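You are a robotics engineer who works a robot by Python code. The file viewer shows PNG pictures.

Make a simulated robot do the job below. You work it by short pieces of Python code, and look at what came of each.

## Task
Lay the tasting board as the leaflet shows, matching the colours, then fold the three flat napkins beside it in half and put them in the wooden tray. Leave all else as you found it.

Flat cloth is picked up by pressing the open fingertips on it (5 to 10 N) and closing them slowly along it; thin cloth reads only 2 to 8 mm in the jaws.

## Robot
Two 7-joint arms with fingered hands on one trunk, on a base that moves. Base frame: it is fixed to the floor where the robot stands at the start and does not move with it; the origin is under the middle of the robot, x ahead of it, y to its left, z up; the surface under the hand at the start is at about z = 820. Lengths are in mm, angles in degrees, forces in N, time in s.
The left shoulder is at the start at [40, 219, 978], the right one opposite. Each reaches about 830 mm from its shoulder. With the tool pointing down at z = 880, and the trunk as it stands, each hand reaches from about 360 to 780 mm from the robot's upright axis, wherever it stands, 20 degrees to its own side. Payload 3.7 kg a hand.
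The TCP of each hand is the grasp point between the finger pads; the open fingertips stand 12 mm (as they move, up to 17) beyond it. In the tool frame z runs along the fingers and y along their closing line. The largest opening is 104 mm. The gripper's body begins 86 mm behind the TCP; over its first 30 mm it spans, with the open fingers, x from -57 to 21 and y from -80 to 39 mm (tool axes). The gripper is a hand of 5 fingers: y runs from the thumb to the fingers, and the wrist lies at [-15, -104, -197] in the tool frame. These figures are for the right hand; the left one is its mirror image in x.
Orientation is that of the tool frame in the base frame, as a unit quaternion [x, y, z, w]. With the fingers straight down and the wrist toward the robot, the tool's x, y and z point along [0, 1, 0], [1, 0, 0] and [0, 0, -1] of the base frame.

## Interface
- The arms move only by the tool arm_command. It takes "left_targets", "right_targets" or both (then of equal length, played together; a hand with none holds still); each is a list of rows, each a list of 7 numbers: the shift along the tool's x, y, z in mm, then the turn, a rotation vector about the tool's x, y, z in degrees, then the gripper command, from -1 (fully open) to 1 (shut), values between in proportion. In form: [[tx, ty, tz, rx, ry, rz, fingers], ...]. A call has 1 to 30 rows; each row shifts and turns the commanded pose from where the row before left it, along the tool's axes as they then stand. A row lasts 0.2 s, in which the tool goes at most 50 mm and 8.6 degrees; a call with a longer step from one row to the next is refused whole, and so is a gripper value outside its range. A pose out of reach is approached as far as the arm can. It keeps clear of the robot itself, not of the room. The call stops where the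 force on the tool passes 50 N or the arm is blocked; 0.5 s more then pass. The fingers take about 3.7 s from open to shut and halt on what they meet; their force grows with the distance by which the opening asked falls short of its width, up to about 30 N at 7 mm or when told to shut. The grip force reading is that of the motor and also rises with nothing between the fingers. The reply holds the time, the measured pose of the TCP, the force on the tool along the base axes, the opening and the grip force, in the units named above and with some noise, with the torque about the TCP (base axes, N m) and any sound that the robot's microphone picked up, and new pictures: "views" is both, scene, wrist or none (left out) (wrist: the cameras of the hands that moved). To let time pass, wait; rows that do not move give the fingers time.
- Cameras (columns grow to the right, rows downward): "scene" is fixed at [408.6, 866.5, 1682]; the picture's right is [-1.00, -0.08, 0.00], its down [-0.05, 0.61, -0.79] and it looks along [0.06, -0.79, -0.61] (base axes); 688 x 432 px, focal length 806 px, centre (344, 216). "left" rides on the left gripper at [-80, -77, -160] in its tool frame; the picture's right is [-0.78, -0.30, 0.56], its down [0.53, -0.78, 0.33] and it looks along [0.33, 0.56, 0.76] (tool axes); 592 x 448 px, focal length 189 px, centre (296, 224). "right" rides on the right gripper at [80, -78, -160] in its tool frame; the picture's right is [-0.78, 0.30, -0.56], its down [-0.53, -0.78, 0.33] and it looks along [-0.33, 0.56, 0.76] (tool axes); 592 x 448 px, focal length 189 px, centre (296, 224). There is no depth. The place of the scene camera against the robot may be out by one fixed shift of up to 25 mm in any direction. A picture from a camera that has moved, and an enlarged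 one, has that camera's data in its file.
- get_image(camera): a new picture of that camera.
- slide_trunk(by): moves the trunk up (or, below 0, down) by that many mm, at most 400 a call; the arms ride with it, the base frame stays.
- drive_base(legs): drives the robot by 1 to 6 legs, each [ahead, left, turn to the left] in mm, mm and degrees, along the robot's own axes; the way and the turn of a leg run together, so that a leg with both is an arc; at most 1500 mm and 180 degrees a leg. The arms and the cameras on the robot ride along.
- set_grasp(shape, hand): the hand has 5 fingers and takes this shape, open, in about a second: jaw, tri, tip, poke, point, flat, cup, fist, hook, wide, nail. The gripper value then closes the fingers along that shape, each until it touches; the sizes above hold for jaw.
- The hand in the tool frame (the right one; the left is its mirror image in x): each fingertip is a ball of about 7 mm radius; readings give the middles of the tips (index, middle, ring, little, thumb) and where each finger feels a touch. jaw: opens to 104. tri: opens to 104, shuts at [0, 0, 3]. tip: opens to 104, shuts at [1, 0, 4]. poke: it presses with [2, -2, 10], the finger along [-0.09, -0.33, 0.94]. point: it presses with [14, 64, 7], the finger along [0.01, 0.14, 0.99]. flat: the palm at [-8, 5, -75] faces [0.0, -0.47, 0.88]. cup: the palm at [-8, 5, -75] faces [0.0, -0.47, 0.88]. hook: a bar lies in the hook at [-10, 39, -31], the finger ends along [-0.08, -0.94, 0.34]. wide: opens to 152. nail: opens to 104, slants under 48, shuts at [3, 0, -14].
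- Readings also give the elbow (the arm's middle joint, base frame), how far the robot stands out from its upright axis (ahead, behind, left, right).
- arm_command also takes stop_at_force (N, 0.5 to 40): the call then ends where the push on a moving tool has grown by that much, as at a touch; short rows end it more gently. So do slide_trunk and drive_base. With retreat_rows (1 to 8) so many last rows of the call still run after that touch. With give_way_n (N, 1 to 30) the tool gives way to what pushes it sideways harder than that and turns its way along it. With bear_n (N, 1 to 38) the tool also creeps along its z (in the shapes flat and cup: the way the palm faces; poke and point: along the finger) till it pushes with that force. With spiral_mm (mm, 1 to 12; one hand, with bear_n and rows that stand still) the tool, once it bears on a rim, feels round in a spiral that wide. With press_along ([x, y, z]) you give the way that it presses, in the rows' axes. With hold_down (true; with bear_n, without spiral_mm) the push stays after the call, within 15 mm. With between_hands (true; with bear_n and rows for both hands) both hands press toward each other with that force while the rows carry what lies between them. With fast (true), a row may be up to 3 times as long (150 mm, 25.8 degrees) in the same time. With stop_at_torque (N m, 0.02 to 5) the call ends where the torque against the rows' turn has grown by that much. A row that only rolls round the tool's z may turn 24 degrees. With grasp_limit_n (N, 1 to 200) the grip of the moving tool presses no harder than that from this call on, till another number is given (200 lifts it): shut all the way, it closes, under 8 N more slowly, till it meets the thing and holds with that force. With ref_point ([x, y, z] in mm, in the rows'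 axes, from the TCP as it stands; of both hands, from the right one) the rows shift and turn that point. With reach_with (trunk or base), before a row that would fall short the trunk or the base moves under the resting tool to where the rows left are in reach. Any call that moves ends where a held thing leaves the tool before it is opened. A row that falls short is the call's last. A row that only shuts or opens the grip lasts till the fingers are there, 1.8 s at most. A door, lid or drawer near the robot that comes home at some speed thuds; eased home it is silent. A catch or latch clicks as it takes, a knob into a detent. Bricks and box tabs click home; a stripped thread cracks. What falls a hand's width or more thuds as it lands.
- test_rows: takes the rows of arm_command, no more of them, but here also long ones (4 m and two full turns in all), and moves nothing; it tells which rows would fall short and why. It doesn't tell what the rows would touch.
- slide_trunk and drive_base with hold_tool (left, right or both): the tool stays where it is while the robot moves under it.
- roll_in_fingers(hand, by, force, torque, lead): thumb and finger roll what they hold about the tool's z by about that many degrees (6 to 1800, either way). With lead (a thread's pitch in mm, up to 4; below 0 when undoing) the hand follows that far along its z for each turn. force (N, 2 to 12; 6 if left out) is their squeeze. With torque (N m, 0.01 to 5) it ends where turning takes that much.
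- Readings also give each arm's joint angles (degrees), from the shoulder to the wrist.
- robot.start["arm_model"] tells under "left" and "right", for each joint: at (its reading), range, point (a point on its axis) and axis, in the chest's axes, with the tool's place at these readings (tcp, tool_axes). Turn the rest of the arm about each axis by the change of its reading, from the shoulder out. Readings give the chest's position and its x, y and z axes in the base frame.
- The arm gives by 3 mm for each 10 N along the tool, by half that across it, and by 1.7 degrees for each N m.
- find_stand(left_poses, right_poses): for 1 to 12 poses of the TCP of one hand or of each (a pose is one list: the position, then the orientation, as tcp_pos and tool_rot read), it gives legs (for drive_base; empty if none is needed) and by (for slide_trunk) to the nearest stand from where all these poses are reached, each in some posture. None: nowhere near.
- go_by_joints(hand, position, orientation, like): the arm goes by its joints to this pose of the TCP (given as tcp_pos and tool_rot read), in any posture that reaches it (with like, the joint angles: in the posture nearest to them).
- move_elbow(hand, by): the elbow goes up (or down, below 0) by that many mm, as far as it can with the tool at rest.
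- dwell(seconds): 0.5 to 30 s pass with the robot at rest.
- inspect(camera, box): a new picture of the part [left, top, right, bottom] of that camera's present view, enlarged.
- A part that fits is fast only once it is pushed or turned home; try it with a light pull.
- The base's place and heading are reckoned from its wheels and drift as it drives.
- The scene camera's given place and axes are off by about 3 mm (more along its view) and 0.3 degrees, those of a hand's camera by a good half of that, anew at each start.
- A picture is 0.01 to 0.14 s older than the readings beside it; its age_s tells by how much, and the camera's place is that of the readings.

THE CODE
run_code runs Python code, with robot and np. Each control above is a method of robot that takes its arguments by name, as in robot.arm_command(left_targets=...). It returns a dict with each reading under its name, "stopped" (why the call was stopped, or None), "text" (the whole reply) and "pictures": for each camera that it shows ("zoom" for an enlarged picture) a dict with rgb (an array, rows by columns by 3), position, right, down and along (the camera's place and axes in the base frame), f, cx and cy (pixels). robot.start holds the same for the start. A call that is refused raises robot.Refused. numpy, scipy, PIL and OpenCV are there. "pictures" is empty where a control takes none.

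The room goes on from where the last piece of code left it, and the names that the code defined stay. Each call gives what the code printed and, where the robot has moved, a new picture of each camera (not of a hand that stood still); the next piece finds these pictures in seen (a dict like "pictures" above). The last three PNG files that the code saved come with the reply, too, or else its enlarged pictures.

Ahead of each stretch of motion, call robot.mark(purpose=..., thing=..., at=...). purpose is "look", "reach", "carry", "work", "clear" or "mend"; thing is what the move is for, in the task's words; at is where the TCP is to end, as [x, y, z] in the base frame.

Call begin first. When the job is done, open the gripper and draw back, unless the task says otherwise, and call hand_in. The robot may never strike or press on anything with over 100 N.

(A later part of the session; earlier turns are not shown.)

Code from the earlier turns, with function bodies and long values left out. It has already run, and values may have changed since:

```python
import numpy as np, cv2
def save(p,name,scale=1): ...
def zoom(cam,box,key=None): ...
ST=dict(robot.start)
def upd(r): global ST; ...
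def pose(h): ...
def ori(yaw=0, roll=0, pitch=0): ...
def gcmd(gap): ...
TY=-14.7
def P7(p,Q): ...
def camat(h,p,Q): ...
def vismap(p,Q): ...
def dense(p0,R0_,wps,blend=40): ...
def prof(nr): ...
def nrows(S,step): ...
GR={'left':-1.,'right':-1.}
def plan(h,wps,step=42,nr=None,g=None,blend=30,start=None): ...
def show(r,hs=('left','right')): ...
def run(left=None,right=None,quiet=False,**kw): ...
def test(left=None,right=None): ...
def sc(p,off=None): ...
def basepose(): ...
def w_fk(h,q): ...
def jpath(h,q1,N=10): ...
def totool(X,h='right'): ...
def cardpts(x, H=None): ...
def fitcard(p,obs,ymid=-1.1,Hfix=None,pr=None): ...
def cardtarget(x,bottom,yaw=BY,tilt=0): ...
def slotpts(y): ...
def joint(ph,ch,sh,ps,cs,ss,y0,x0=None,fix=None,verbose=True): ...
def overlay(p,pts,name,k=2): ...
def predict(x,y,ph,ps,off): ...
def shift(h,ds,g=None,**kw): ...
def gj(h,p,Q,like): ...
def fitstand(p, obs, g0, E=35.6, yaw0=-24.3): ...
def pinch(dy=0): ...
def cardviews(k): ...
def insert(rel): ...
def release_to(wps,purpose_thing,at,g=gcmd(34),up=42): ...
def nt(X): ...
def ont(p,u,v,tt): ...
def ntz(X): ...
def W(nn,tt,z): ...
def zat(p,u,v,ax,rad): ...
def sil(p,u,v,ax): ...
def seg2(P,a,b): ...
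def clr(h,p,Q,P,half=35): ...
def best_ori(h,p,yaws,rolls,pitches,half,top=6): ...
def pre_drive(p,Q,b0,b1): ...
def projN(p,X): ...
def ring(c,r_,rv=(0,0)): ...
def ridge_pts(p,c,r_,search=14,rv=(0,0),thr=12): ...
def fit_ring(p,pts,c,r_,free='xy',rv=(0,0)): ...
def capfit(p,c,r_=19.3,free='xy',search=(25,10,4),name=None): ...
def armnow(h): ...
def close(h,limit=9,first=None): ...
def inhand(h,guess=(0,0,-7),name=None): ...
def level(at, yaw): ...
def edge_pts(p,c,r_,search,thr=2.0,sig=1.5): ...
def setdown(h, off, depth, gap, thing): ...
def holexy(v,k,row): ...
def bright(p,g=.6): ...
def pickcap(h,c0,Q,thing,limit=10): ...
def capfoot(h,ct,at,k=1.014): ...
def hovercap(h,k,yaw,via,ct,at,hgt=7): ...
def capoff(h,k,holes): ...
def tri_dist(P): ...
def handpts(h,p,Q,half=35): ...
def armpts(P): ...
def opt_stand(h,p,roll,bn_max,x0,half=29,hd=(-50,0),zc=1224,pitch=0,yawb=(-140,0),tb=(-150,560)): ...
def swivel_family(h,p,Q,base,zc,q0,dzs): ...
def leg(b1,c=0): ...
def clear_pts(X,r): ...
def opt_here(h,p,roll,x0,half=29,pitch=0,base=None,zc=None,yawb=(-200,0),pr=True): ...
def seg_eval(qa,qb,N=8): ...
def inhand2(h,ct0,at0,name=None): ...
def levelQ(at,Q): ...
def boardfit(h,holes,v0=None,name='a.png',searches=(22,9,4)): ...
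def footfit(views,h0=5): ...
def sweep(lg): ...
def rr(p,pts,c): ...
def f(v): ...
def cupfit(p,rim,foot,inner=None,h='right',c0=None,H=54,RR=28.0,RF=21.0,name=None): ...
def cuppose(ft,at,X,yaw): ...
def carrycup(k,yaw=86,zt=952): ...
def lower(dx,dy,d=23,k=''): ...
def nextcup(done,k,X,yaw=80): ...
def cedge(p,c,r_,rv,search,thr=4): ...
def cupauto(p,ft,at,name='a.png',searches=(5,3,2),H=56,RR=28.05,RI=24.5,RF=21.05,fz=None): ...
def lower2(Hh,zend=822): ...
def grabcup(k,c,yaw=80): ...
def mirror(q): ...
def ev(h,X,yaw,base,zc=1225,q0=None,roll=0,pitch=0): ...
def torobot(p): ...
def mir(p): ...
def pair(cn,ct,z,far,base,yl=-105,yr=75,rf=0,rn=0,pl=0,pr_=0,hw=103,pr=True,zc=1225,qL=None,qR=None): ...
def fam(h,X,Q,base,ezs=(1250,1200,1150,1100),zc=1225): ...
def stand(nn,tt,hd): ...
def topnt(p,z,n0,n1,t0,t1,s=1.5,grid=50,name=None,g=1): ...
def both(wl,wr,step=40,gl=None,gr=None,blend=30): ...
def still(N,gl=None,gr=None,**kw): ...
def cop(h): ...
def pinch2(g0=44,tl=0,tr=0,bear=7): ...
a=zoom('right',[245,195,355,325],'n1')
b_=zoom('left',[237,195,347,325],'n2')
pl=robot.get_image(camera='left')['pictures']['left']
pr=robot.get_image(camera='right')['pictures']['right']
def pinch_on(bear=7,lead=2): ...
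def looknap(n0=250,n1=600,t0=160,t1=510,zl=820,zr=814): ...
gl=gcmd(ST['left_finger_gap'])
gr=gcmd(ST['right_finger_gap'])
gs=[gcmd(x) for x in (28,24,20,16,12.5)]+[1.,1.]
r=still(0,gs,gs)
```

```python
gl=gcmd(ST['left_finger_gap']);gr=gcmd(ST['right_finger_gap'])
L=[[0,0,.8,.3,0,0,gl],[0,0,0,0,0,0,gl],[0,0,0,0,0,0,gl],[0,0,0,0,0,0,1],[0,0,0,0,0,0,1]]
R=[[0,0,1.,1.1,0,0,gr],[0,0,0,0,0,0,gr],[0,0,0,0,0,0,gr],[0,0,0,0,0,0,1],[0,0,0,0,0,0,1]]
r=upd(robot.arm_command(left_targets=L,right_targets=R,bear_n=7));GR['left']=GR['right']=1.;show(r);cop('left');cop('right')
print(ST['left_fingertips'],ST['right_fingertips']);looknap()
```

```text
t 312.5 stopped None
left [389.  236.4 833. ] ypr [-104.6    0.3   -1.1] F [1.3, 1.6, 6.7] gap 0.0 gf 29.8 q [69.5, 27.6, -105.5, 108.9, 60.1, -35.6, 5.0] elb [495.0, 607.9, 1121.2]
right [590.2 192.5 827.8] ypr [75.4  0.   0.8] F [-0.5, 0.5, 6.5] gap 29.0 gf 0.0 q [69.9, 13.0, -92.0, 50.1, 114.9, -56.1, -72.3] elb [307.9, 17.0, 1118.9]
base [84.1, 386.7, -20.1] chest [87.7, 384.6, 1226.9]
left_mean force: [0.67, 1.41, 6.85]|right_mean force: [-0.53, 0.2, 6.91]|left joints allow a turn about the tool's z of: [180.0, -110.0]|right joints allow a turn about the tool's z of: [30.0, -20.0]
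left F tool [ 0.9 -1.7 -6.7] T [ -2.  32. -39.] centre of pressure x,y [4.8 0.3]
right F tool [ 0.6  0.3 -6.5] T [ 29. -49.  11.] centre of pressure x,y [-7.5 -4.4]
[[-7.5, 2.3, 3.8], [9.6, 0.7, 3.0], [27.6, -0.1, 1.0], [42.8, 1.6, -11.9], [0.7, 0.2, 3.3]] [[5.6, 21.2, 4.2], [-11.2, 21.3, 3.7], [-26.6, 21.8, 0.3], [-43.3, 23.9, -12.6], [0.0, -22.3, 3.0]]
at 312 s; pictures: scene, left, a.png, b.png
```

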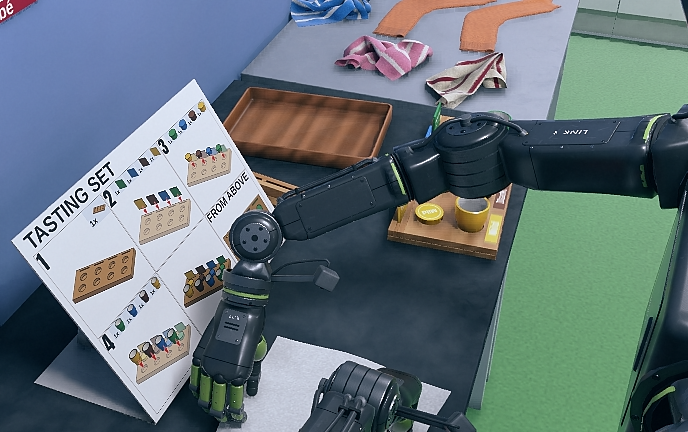

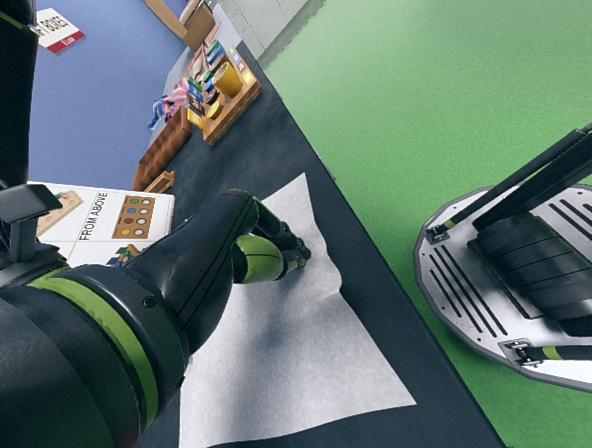

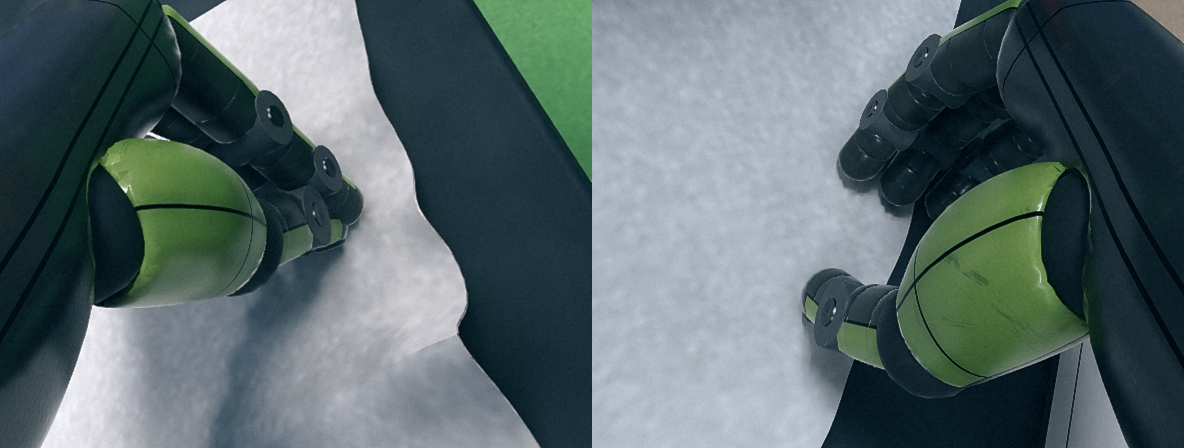

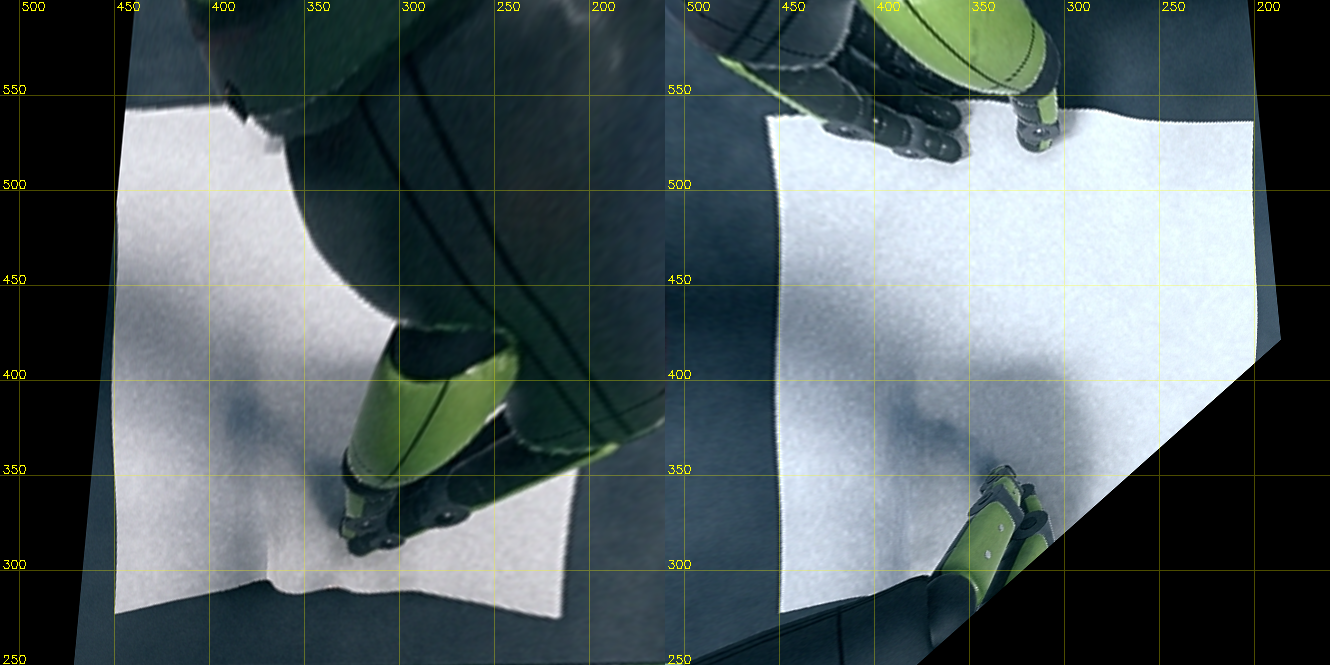

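```python
QL=ori(TY-90,0,-.6);QR=ori(TY+90,0,.9)
robot.mark(purpose='mend',thing='white napkin',at=[float(x) for x in W(519,328.5,828)])
pl_,_=pose('left');pr_,_=pose('right')
gr=gcmd(ST['right_finger_gap'])
r=run(left=[(pl_+[0,0,8],QL,1),(W(317,332,852),QL,1),(W(317,332,852),QL,gcmd(80))],right=[(pr_+[0,0,8],QR,gr),(W(519,328.5,846),QR,gr),(W(519,328.5,846),QR,gcmd(80))],grasp_limit_n=200)
r=upd(robot.arm_command(right_targets=[[0,0,0,0,0,0,gcmd(80)]],grasp_limit_n=200));show(r)
print(ST['left_fingertips'],ST['right_fingertips']);looknap()
p=zoom('left',[290,225,400,345],'n3');save(bright(p,1.3),'c.png',2)
```

```text
t 313.8 stopped None
left [390.1 240.3 848.5] ypr [-104.6   -0.    -0.6] F [-0.3, -0.1, -0.5] gap 81.5 gf 0.1 q [71.4, 28.7, -104.8, 111.3, 61.8, -37.3, 5.3] elb [497.9, 612.8, 1131.1]
right [584.9 185.1 842.4] ypr [75.4  0.2  1.1] F [-0.1, 0.1, 0.2] gap 80.3 gf 0.1 q [71.4, 15.8, -92.0, 54.7, 114.0, -56.6, -69.5] elb [302.9, 2.0, 1128.0]
base [84.1, 386.7, -20.1] chest [89.0, 383.6, 1227.1]
left joints allow a turn about the tool's z of: [180.0, -100.0]|right joints allow a turn about the tool's z of: [30.0, -30.0]
t 314.1 stopped None
left [390.1 240.4 848.5] ypr [-104.6   -0.    -0.6] F [-0.3, 0.0, -0.4] gap 81.2 gf 0.1 q [71.4, 28.7, -104.8, 111.3, 61.8, -37.3, 5.3] elb [497.9, 612.8, 1131.1]
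right [585.  185.  842.4] ypr [75.4  0.2  1.1] F [-0.4, 0.1, 0.5] gap 80.3 gf 0.1 q [71.4, 15.8, -92.0, 54.7, 114.0, -56.6, -69.5] elb [302.9, 2.0, 1128.0]
base [84.1, 386.7, -20.1] chest [89.0, 383.7, 1227.1]
left_mean force: [-0.34, -0.01, -0.39]|right_mean force: [-0.06, 0.07, 0.19]|right joints allow a turn about the tool's z of: [30.0, -30.0]
[[-5.9, 47.5, 3.5], [11.1, 47.2, 4.2], [28.6, 48.8, -0.5], [41.8, 45.9, -13.7], [0.0, -48.3, 4.3]] [[5.9, 46.6, 3.4], [-11.0, 47.0, 4.3], [-26.6, 48.4, 1.0], [-42.7, 48.7, -14.7], [-0.1, -47.6, 2.9]]
at 314 s; pictures: scene, right, left, a.png, b.png, c.png
```

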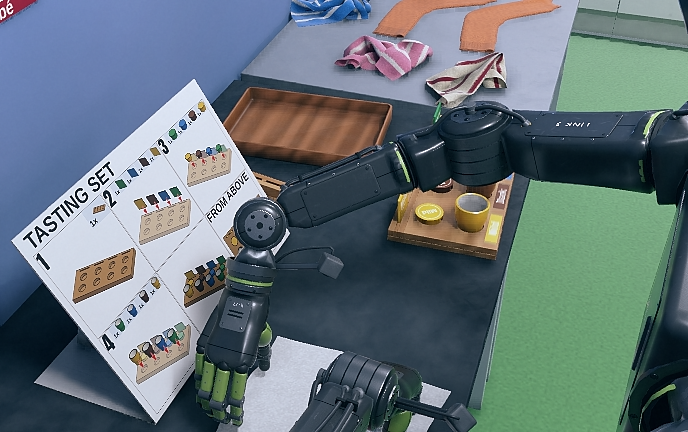

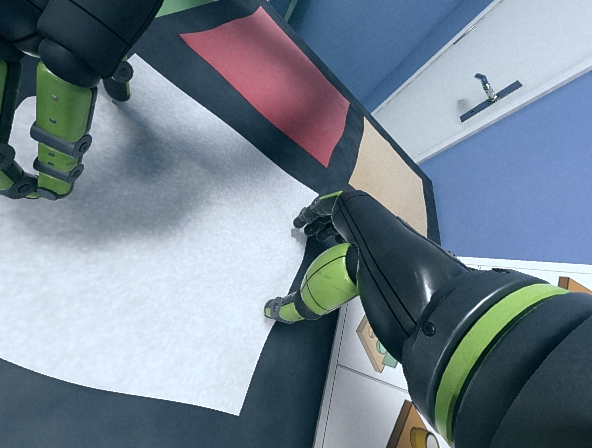

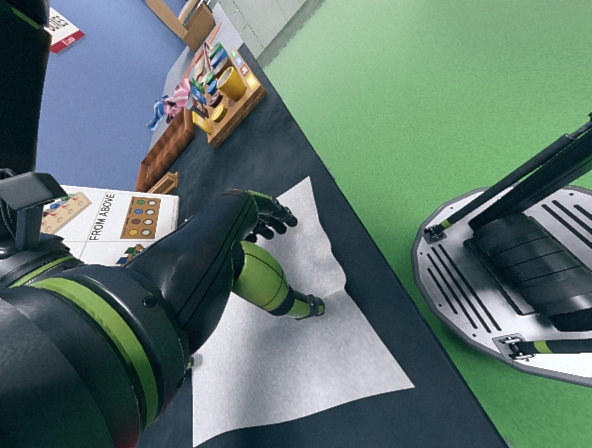

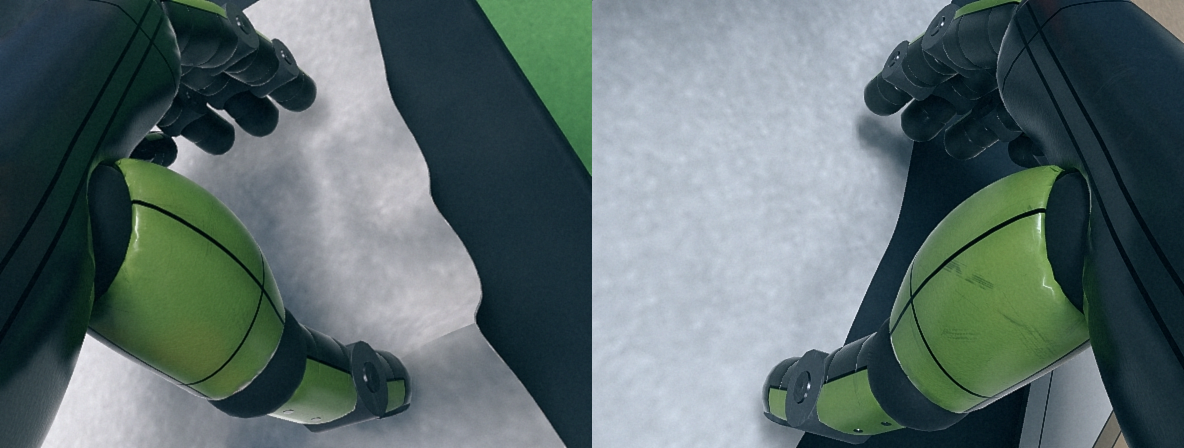

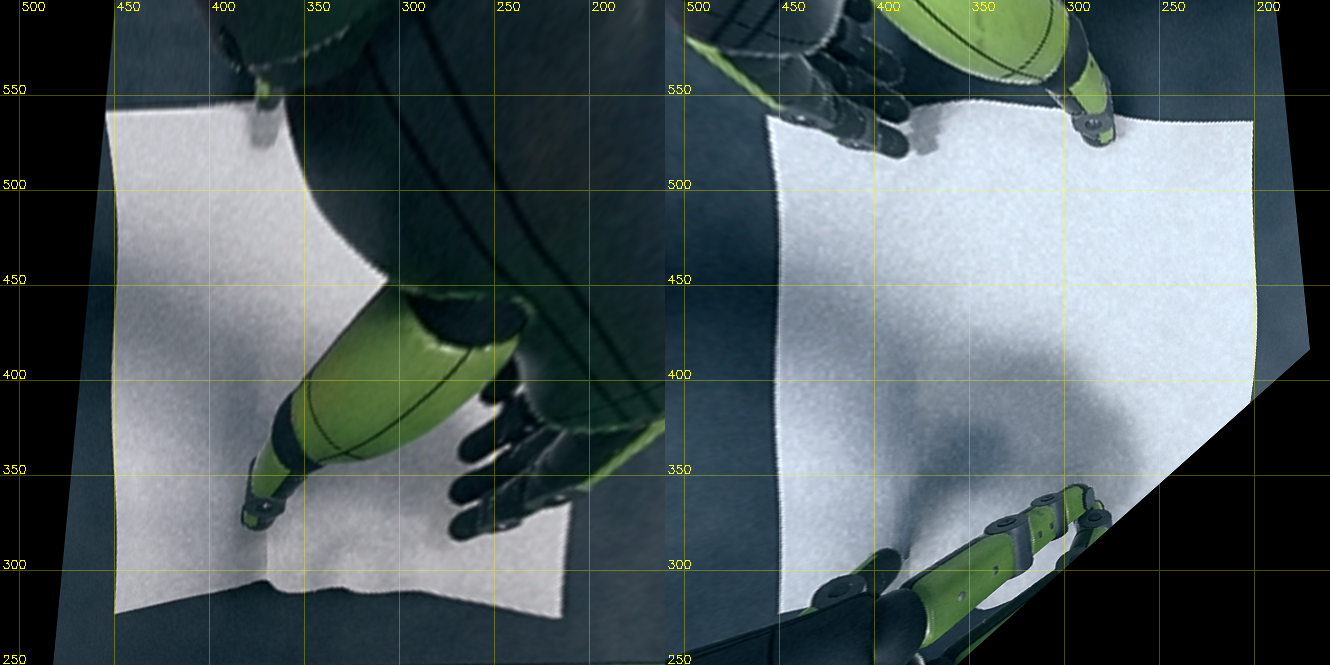

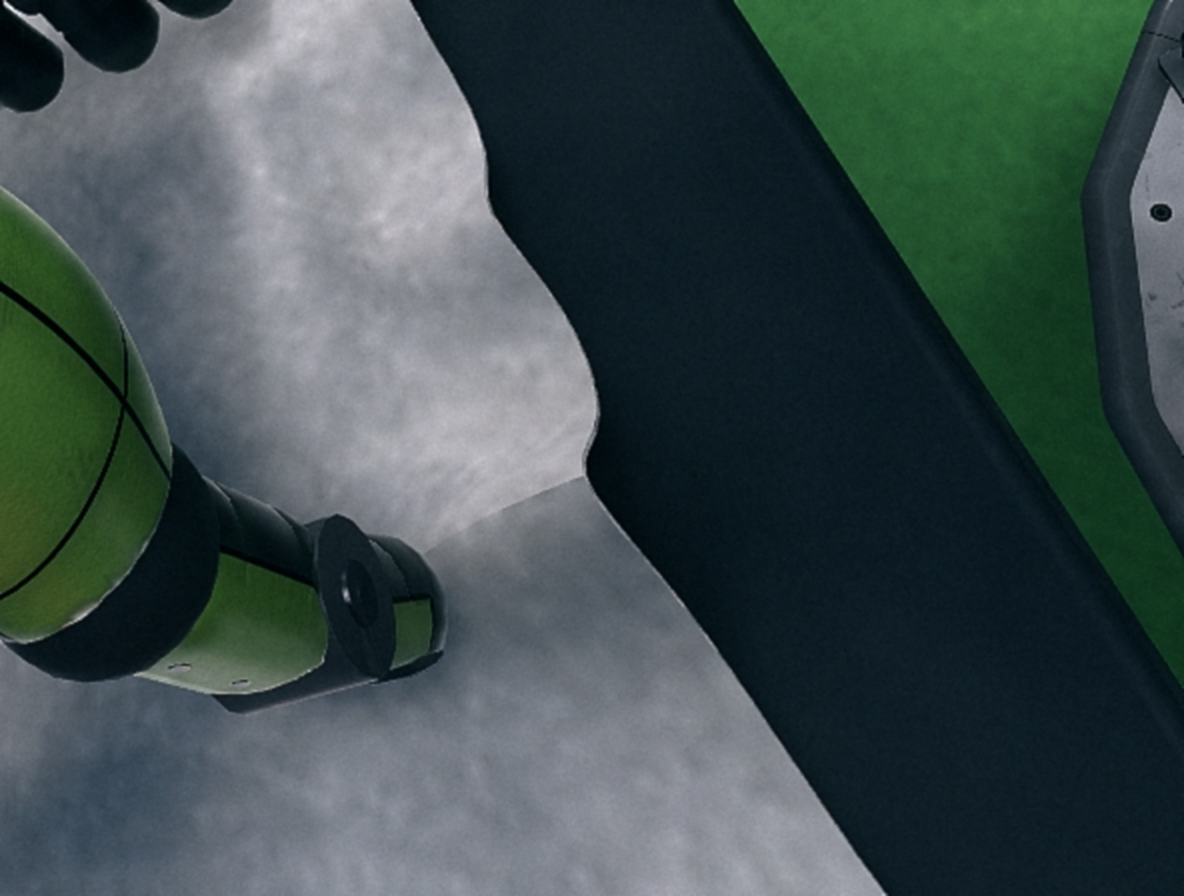

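```python
g=gcmd(60)
r=run(left=[(W(318,335,843),QL,g),(W(318,335,840),QL,g)],right=[(W(516,328.5,838),QR,g),(W(516,328.5,834),QR,g)])
r=still(7,bear_n=6);cop('left');cop('right');print(ntz(pose('left')[0]),ntz(pose('right')[0]))
looknap()
```

```text
t 315.0 stopped None
left [393.3 243.6 840.1] ypr [-104.6   -0.    -0.6] F [-0.4, 0.1, -0.5] gap 65.0 gf 15.7 q [70.7, 29.0, -105.3, 110.4, 61.8, -36.3, 4.1] elb [496.0, 616.2, 1127.9]
right [582.6 186.6 834.4] ypr [75.4 -0.2  0.9] F [0.0, 0.0, 0.2] gap 58.3 gf 0.1 q [70.4, 16.0, -91.9, 55.2, 113.5, -55.5, -69.8] elb [301.0, 2.0, 1123.1]
base [84.1, 386.7, -20.1] chest [89.1, 383.7, 1227.1]
left joints allow a turn about the tool's z of: [180.0, -100.0]|right joints allow a turn about the tool's z of: [30.0, -30.0]
t 316.9 stopped None
left [392.5 242.4 833.3] ypr [-104.6    0.2   -0.7] F [-0.1, 0.9, 6.5] gap 58.6 gf 0.0 q [69.7, 28.6, -105.5, 109.3, 61.1, -35.7, 3.7] elb [494.9, 614.1, 1123.1]
right [582.4 187.9 827.5] ypr [75.5 -0.3  0.5] F [-1.6, 0.1, 5.9] gap 57.7 gf 0.0 q [69.3, 15.4, -91.3, 53.6, 113.6, -55.4, -71.4] elb [300.9, 5.9, 1116.9]
base [84.1, 386.7, -20.1] chest [87.4, 384.5, 1227.3]
left_mean force: [-0.24, 0.33, 3.96]|right_mean force: [-0.61, -0.18, 3.75]|left joints allow a turn about the tool's z of: [180.0, -110.0]|right joints allow a turn about the tool's z of: [30.0, -20.0]
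left F tool [-0.3 -0.8 -6.5] T [ 54.  90. -69.] centre of pressure x,y [13.8 -8.4]
right F tool [ 1.5 -0.4 -5.9] T [-137.  -89.  -18.] centre of pressure x,y [-15.   23.1]
[318.1 334.1 833.3] [515.7 329.5 827.5]
at 317 s; pictures: scene, right, left, a.png, b.png
```

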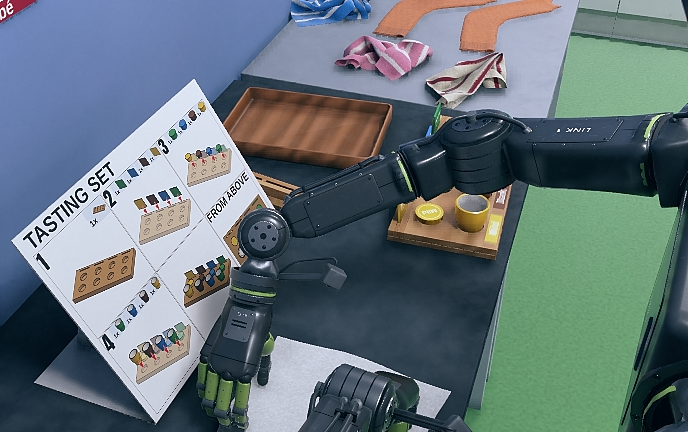

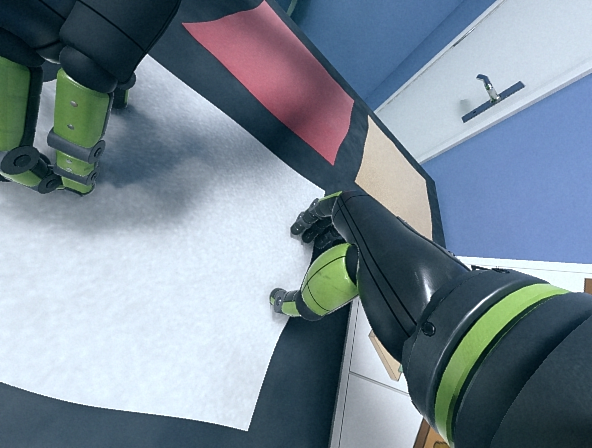

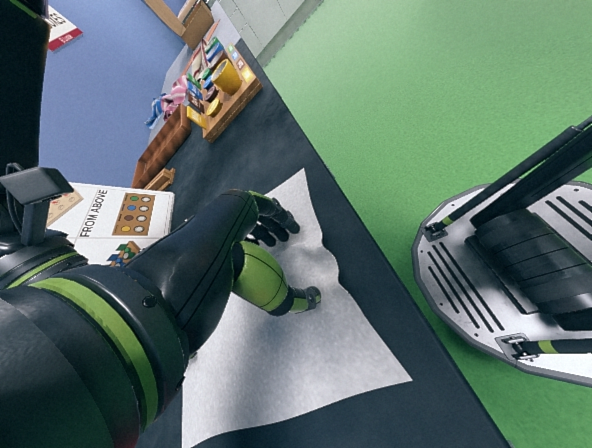

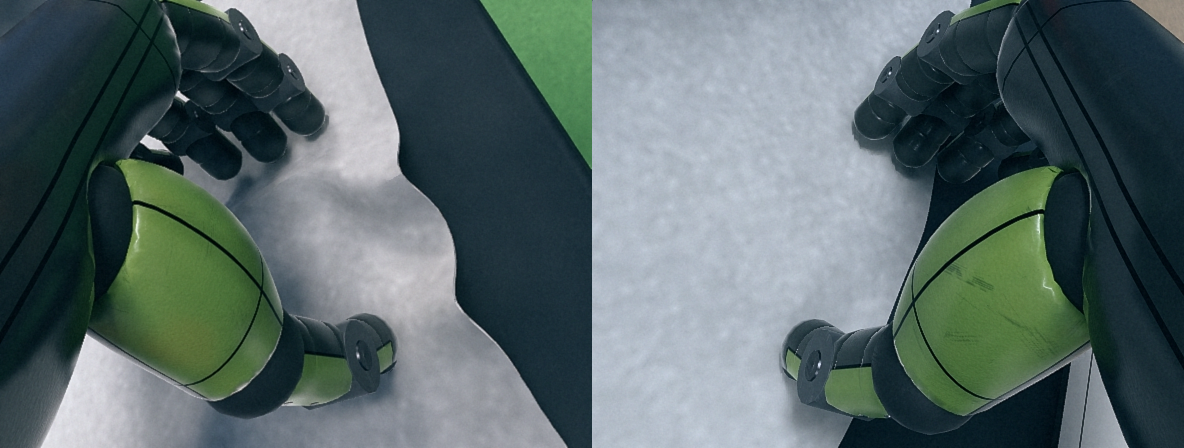

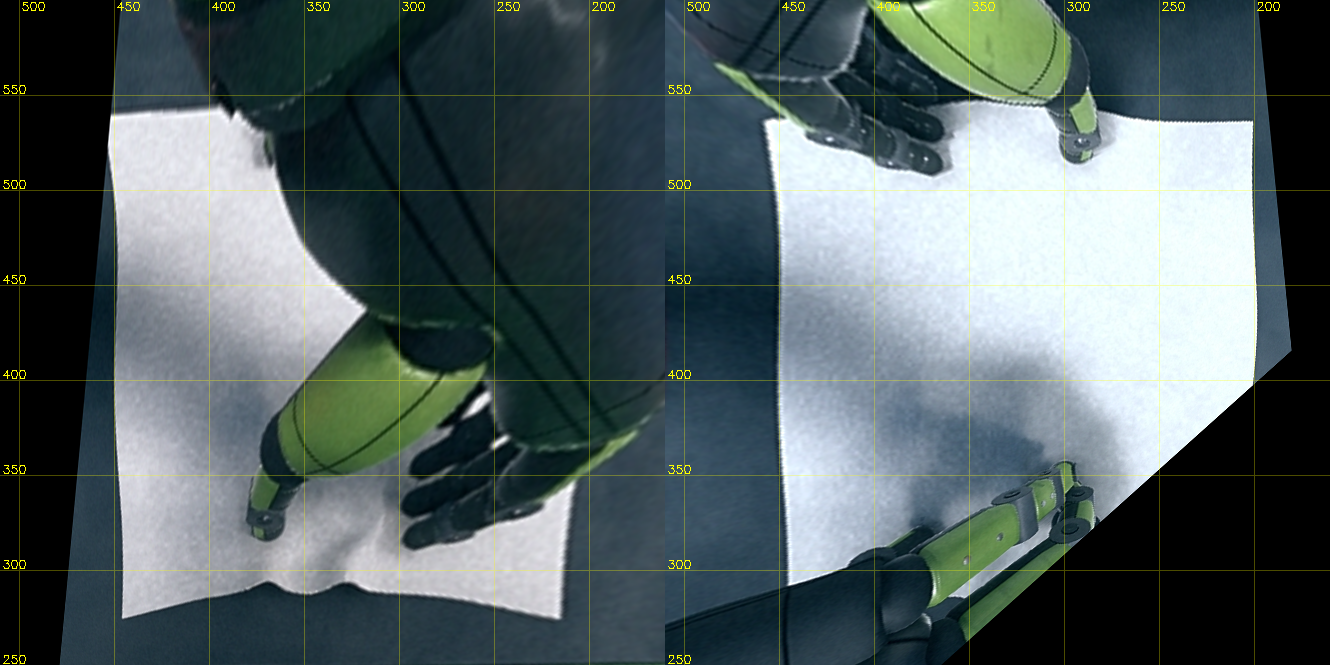

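```python
robot.mark(purpose='work',thing='white napkin',at=[float(x) for x in pose('right')[0]])
gl=GR['left'];gr=GR['right']
L=[[0,0,0,.25,0,0,gl],[0,0,0,0,0,0,gl],[0,0,0,0,0,0,1],[0,0,0,0,0,0,1]]
R=[[0,0,0,-.35,0,0,gr],[0,0,0,0,0,0,gr],[0,0,0,0,0,0,1],[0,0,0,0,0,0,1]]
r=upd(robot.arm_command(left_targets=L,right_targets=R,bear_n=6));GR['left']=GR['right']=1.;show(r);cop('left');cop('right')
print(ST['left_fingertips'],ST['right_fingertips']);looknap()
```

```text
t 321.0 stopped stopped in row 4 (right hand): the held thing left the tool; the commanded pose is now the measured one
left [392.6 242.2 834.5] ypr [-105.2   -0.    -0.6] F [-0.3, -0.3, 0.7] gap 0.0 gf 30.1 q [70.1, 28.4, -105.6, 109.1, 62.5, -35.7, 2.7] elb [496.0, 613.0, 1125.0]
right [582.3 187.5 827.4] ypr [75.5 -0.3  0.7] F [-0.3, 1.6, 3.8] gap 0.9 gf 0.0 q [69.4, 15.5, -91.4, 53.9, 113.3, -55.3, -71.0] elb [301.1, 4.9, 1118.1]
base [84.1, 386.8, -20.1] chest [88.2, 384.3, 1227.1]
left_mean force: [-0.29, -1.67, 6.04]|right_mean force: [-0.56, 0.51, 5.74]|left joints allow a turn about the tool's z of: [180.0, -100.0]|right joints allow a turn about the tool's z of: [30.0, -20.0]
left F tool [-0.2  0.4 -0.7] T [  3.  51. -29.] centre of pressure x,y [73.5 -4.9]
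right F tool [ 0.7  1.4 -3.8] T [-90. -29. -19.] centre of pressure x,y [-7.5 23.6]
[[-5.9, 8.2, 3.7], [12.0, 0.5, 0.8], [28.3, 0.5, 1.1], [42.1, 3.1, -12.2], [-0.5, 6.8, -2.7]] [[6.1, 0.4, 2.8], [-10.6, 22.6, 3.2], [-28.3, 7.2, 0.7], [-42.8, 9.9, -12.1], [-5.8, 3.5, 2.1]]
at 321 s; pictures: scene, right, left, a.png, b.png
```

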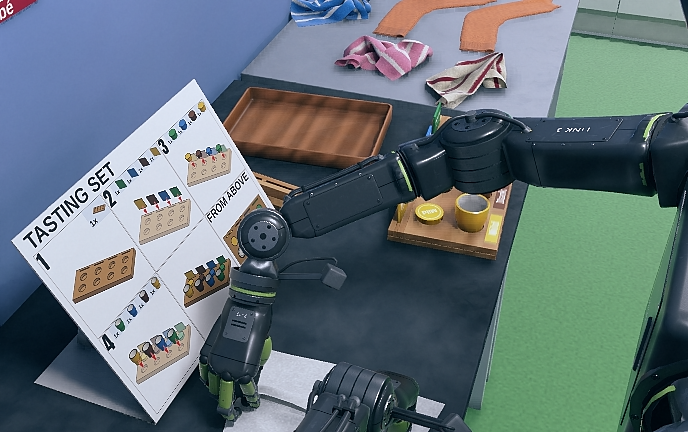

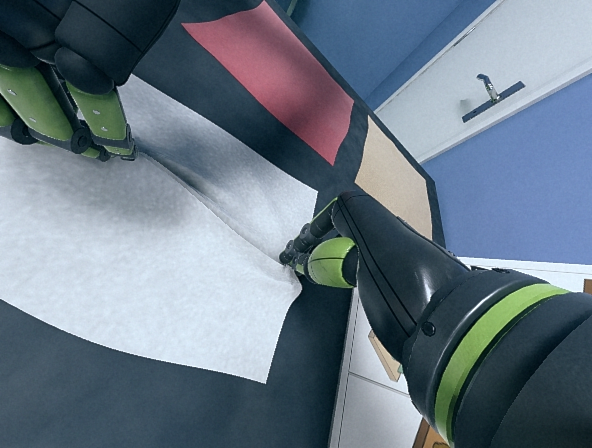

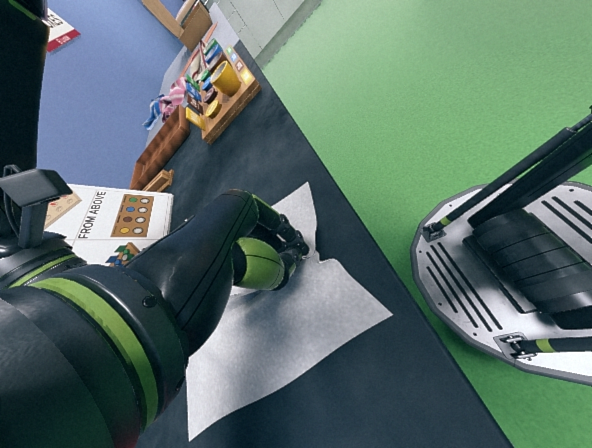

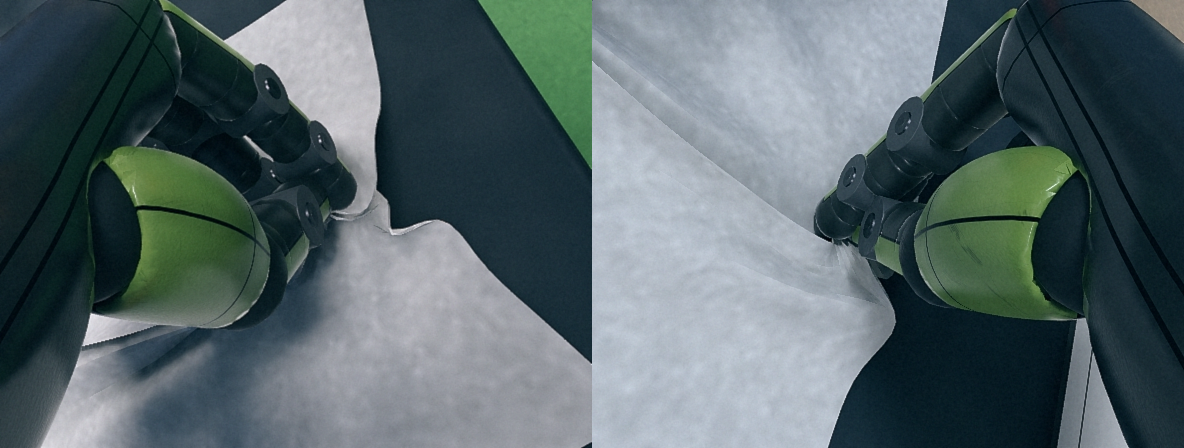

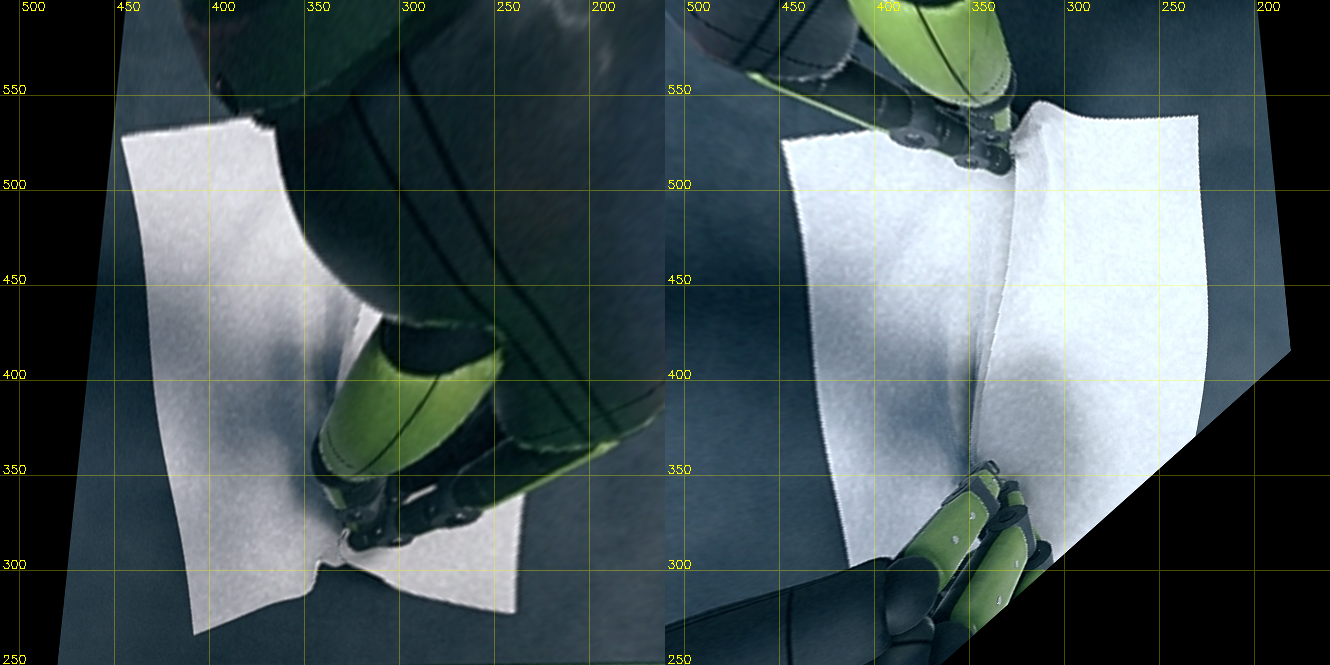

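```python
r=upd(robot.arm_command(right_targets=[[0,0,-1.5,0,0,0,1],[0,0,0,0,0,0,1],[0,0,0,0,0,0,1]],grasp_limit_n=200));show(r);print(ST['right_fingertips'])
pl_,Rl=pose('left');pr_,Rr_=pose('right')
robot.mark(purpose='work',thing='white napkin',at=[float(x) for x in pr_+[0,0,40]])
r=run(left=[(pl_+[0,0,z],Rl,1) for z in (5,14,26,40)],right=[(pr_+[0,0,z],Rr_,1) for z in (5,14,26,40)])
print(ST['left_fingertips'],ST['right_fingertips']);looknap()
```

```text
t 322.3 stopped None
left [392.8 241.2 834.7] ypr [-105.2   -0.    -0.6] F [-0.1, -1.0, 0.9] gap 0.0 gf 30.1 q [70.2, 28.4, -105.5, 109.2, 62.5, -35.7, 2.7] elb [496.0, 613.0, 1125.0]
right [581.8 186.5 827. ] ypr [75.4 -0.2  0.9] F [-0.5, 0.4, 1.1] gap 0.0 gf 30.0 q [69.5, 15.6, -91.5, 54.1, 113.1, -55.3, -70.7] elb [300.0, 5.2, 1117.9]
base [84.1, 386.7, -20.1] chest [88.7, 383.8, 1227.1]
left_mean force: [-0.37, -0.48, 1.21]|right_mean force: [-0.18, 0.54, 1.04]|right joints allow a turn about the tool's z of: [30.0, -30.0]
[[5.9, -3.3, 1.3], [-12.6, 17.0, 2.7], [-28.1, 2.7, -0.1], [-42.3, 6.6, -12.9], [-4.9, 11.0, -2.1]]
t 323.6 stopped None
left [392.7 242.  873.7] ypr [-105.2   -0.1   -0.5] F [-0.6, -0.2, -0.5] gap 0.0 gf 24.5 q [74.1, 29.7, -103.2, 113.6, 65.7, -39.4, 4.3] elb [500.9, 617.0, 1145.1]
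right [582.3 186.5 867. ] ypr [75.4 -0.2  0.8] F [0.3, -0.1, 0.0] gap 0.3 gf 2.5 q [73.1, 18.2, -90.6, 60.0, 112.0, -57.2, -65.4] elb [299.1, -9.0, 1138.1]
base [84.1, 386.7, -20.1] chest [88.7, 383.7, 1227.0]
left joints allow a turn about the tool's z of: [180.0, -100.0]|right joints allow a turn about the tool's z of: [30.0, -30.0]
[[-8.5, 4.5, 3.7], [8.8, -0.5, 2.1], [28.1, 2.7, 0.5], [42.5, 3.4, -12.7], [-0.7, 8.1, -3.3]] [[5.9, -3.4, 2.3], [-10.1, 18.6, 4.0], [-28.1, 2.7, -0.1], [-42.3, 6.6, -12.9], [-5.7, 9.9, -4.1]]
at 324 s; pictures: scene, right, left, a.png, b.png
```

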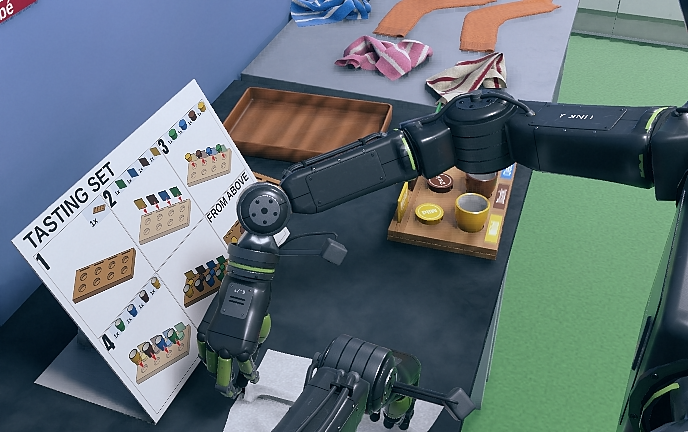

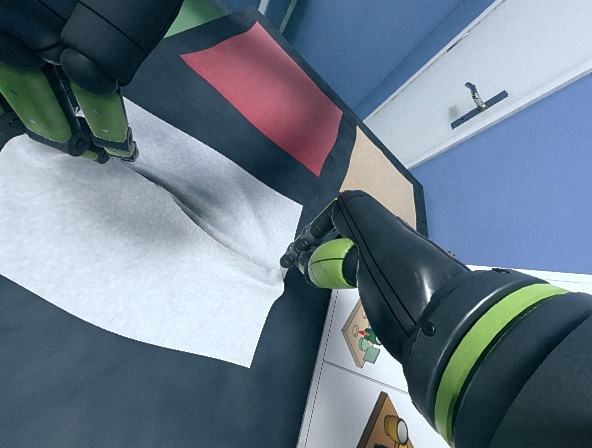

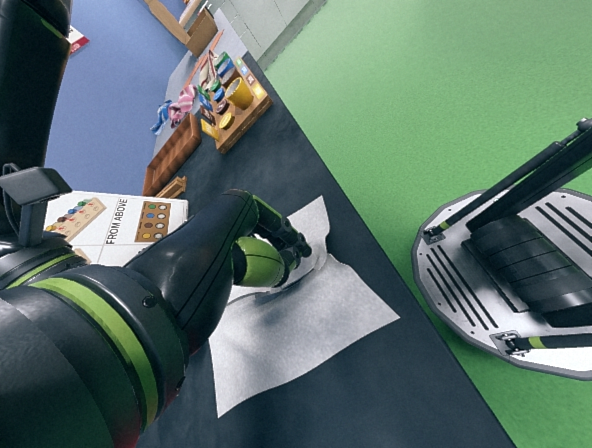

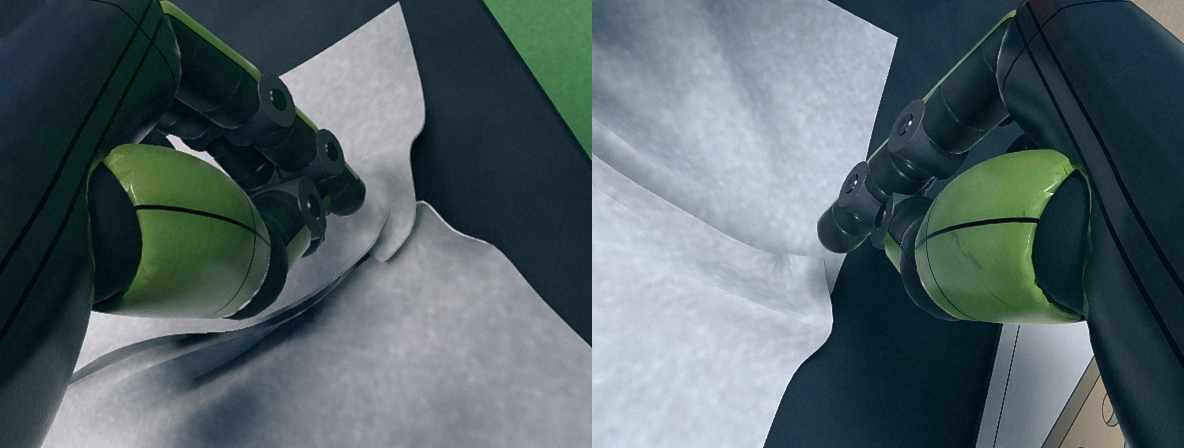

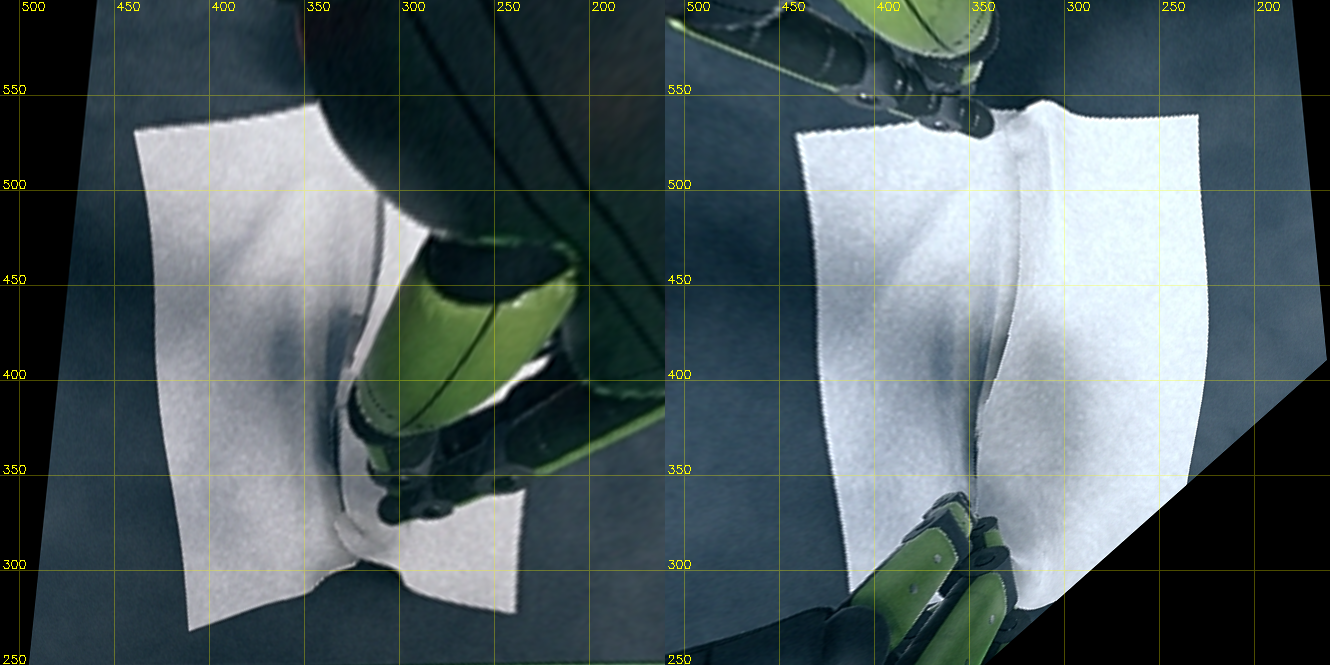

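```python
robot.mark(purpose='mend',thing='white napkin',at=[float(x) for x in W(513,331,828)])
for h in('right','left'):
    r=upd(robot.set_grasp(shape='tip',hand=h));GR[h]=-1.
g=gcmd(52);QL=ori(TY-90,0,-.5);QR=ori(TY+90,0,.5)
r=run(left=[(W(328,326,870),QL,g),(W(328,326,866),QL,g)],right=[(W(513,331,864),QR,g),(W(513,331,860),QR,g)])
r=still(2);print(ST['left_fingertips'],ST['right_fingertips'])
r=run(left=[(W(328,326,z),QL,g) for z in(853,844,840)],right=[(W(513,331,z),QR,g) for z in (847,838,834)])
r=still(7,bear_n=5);cop('left');cop('right');print(ntz(pose('left')[0]),ntz(pose('right')[0]))
looknap()
```

```text
t 326.4 stopped None
left [399.8 232.4 866.8] ypr [-104.6   -0.2   -0.6] F [-0.4, -0.3, -0.4] gap 62.1 gf 0.1 q [73.5, 28.1, -103.2, 110.5, 66.6, -38.7, 3.0] elb [501.0, 609.1, 1141.2]
right [579.5 190.6 861.2] ypr [75.4 -0.   0.2] F [0.1, -0.1, 0.2] gap 58.0 gf 11.1 q [72.2, 18.2, -90.4, 60.3, 111.9, -56.6, -65.6] elb [297.0, -9.2, 1132.8]
base [84.1, 386.7, -20.1] chest [88.8, 383.7, 1227.0]
left joints allow a turn about the tool's z of: [180.0, -100.0]|right joints allow a turn about the tool's z of: [30.0, -30.0]
t 327.3 stopped None
left [399.9 232.5 866.9] ypr [-104.6   -0.2   -0.5] F [-0.3, -0.3, -0.3] gap 49.0 gf 0.1 q [73.6, 28.1, -103.2, 110.6, 66.6, -38.7, 3.0] elb [501.1, 608.8, 1142.0]
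right [579.5 190.3 861.1] ypr [75.4 -0.   0.2] F [-0.1, 0.0, 0.2] gap 51.0 gf 0.1 q [72.2, 18.2, -90.4, 60.3, 111.9, -56.6, -65.6] elb [297.0, -9.2, 1132.8]
base [84.1, 386.7, -20.1] chest [88.9, 383.6, 1227.0]
left_mean force: [-0.39, -0.3, -0.34]|right_mean force: [0.12, 0.05, 0.27]|left joints allow a turn about the tool's z of: [180.0, -100.0]|right joints allow a turn about the tool's z of: [30.0, -30.0]
[[0.0, 31.8, 4.0], [9.2, -3.3, -46.7], [24.5, -6.5, -54.5], [36.9, -7.4, -61.3], [0.6, -32.5, 2.8]] [[0.1, 33.2, 4.3], [-8.8, -3.4, -47.5], [-24.7, -7.0, -54.3], [-35.3, -8.4, -60.9], [-0.2, -33.3, 3.3]]
t 329.0 stopped None
left [400.7 232.  839.3] ypr [-104.6    0.2   -0.3] F [-0.6, -0.3, -0.1] gap 50.2 gf 0.0 q [70.5, 27.2, -104.3, 107.6, 63.8, -36.8, 2.1] elb [497.0, 606.1, 1126.0]
right [580.6 190.  833.8] ypr [75.4 -0.1  0.8] F [0.3, 0.0, 0.1] gap 51.9 gf 0.0 q [69.4, 16.2, -90.0, 56.1, 111.1, -55.9, -68.5] elb [299.0, 2.0, 1119.0]
base [84.1, 386.7, -20.1] chest [88.8, 383.6, 1227.0]
left joints allow a turn about the tool's z of: [180.0, -160.0]|right joints allow a turn about the tool's z of: [30.0, -30.0]
t 330.7 stopped None
left [400.8 231.2 833.5] ypr [-104.6    0.4   -0.6] F [0.3, 1.4, 7.4] gap 50.8 gf 0.1 q [69.6, 26.9, -104.4, 106.6, 63.4, -36.1, 1.6] elb [494.9, 605.0, 1121.9]
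right [581.2 190.6 827.3] ypr [75.4 -0.1  0.6] F [-0.8, -0.7, 5.1] gap 51.9 gf 0.1 q [68.5, 15.3, -89.5, 54.2, 111.3, -56.0, -70.1] elb [298.9, 6.0, 1114.1]
base [84.1, 386.7, -20.1] chest [87.8, 384.3, 1227.2]
left_mean force: [-0.23, 0.14, 2.66]|left_touch: [[-3.3, 34.8, 11.9], -, -, -, -]|right_mean force: [-0.3, -0.25, 2.47]|right_touch: [[2.9, 36.1, 11.3], -, -, -, -]|left joints allow a turn about the tool's z of: [180.0, -110.0]|right joints allow a turn about the tool's z of: [30.0, -30.0]
left F tool [-0.  -1.3 -7.4] T [-104.   38.  -50.] centre of pressure x,y [ 5.1 14. ]
right F tool [ 0.6 -0.9 -5.1] T [-63.  37. -20.] centre of pressure x,y [ 7.2 12.3]
[329.  325.3 833.5] [513.8 331.8 827.3]
at 331 s; pictures: scene, right, left, a.png, b.png
```

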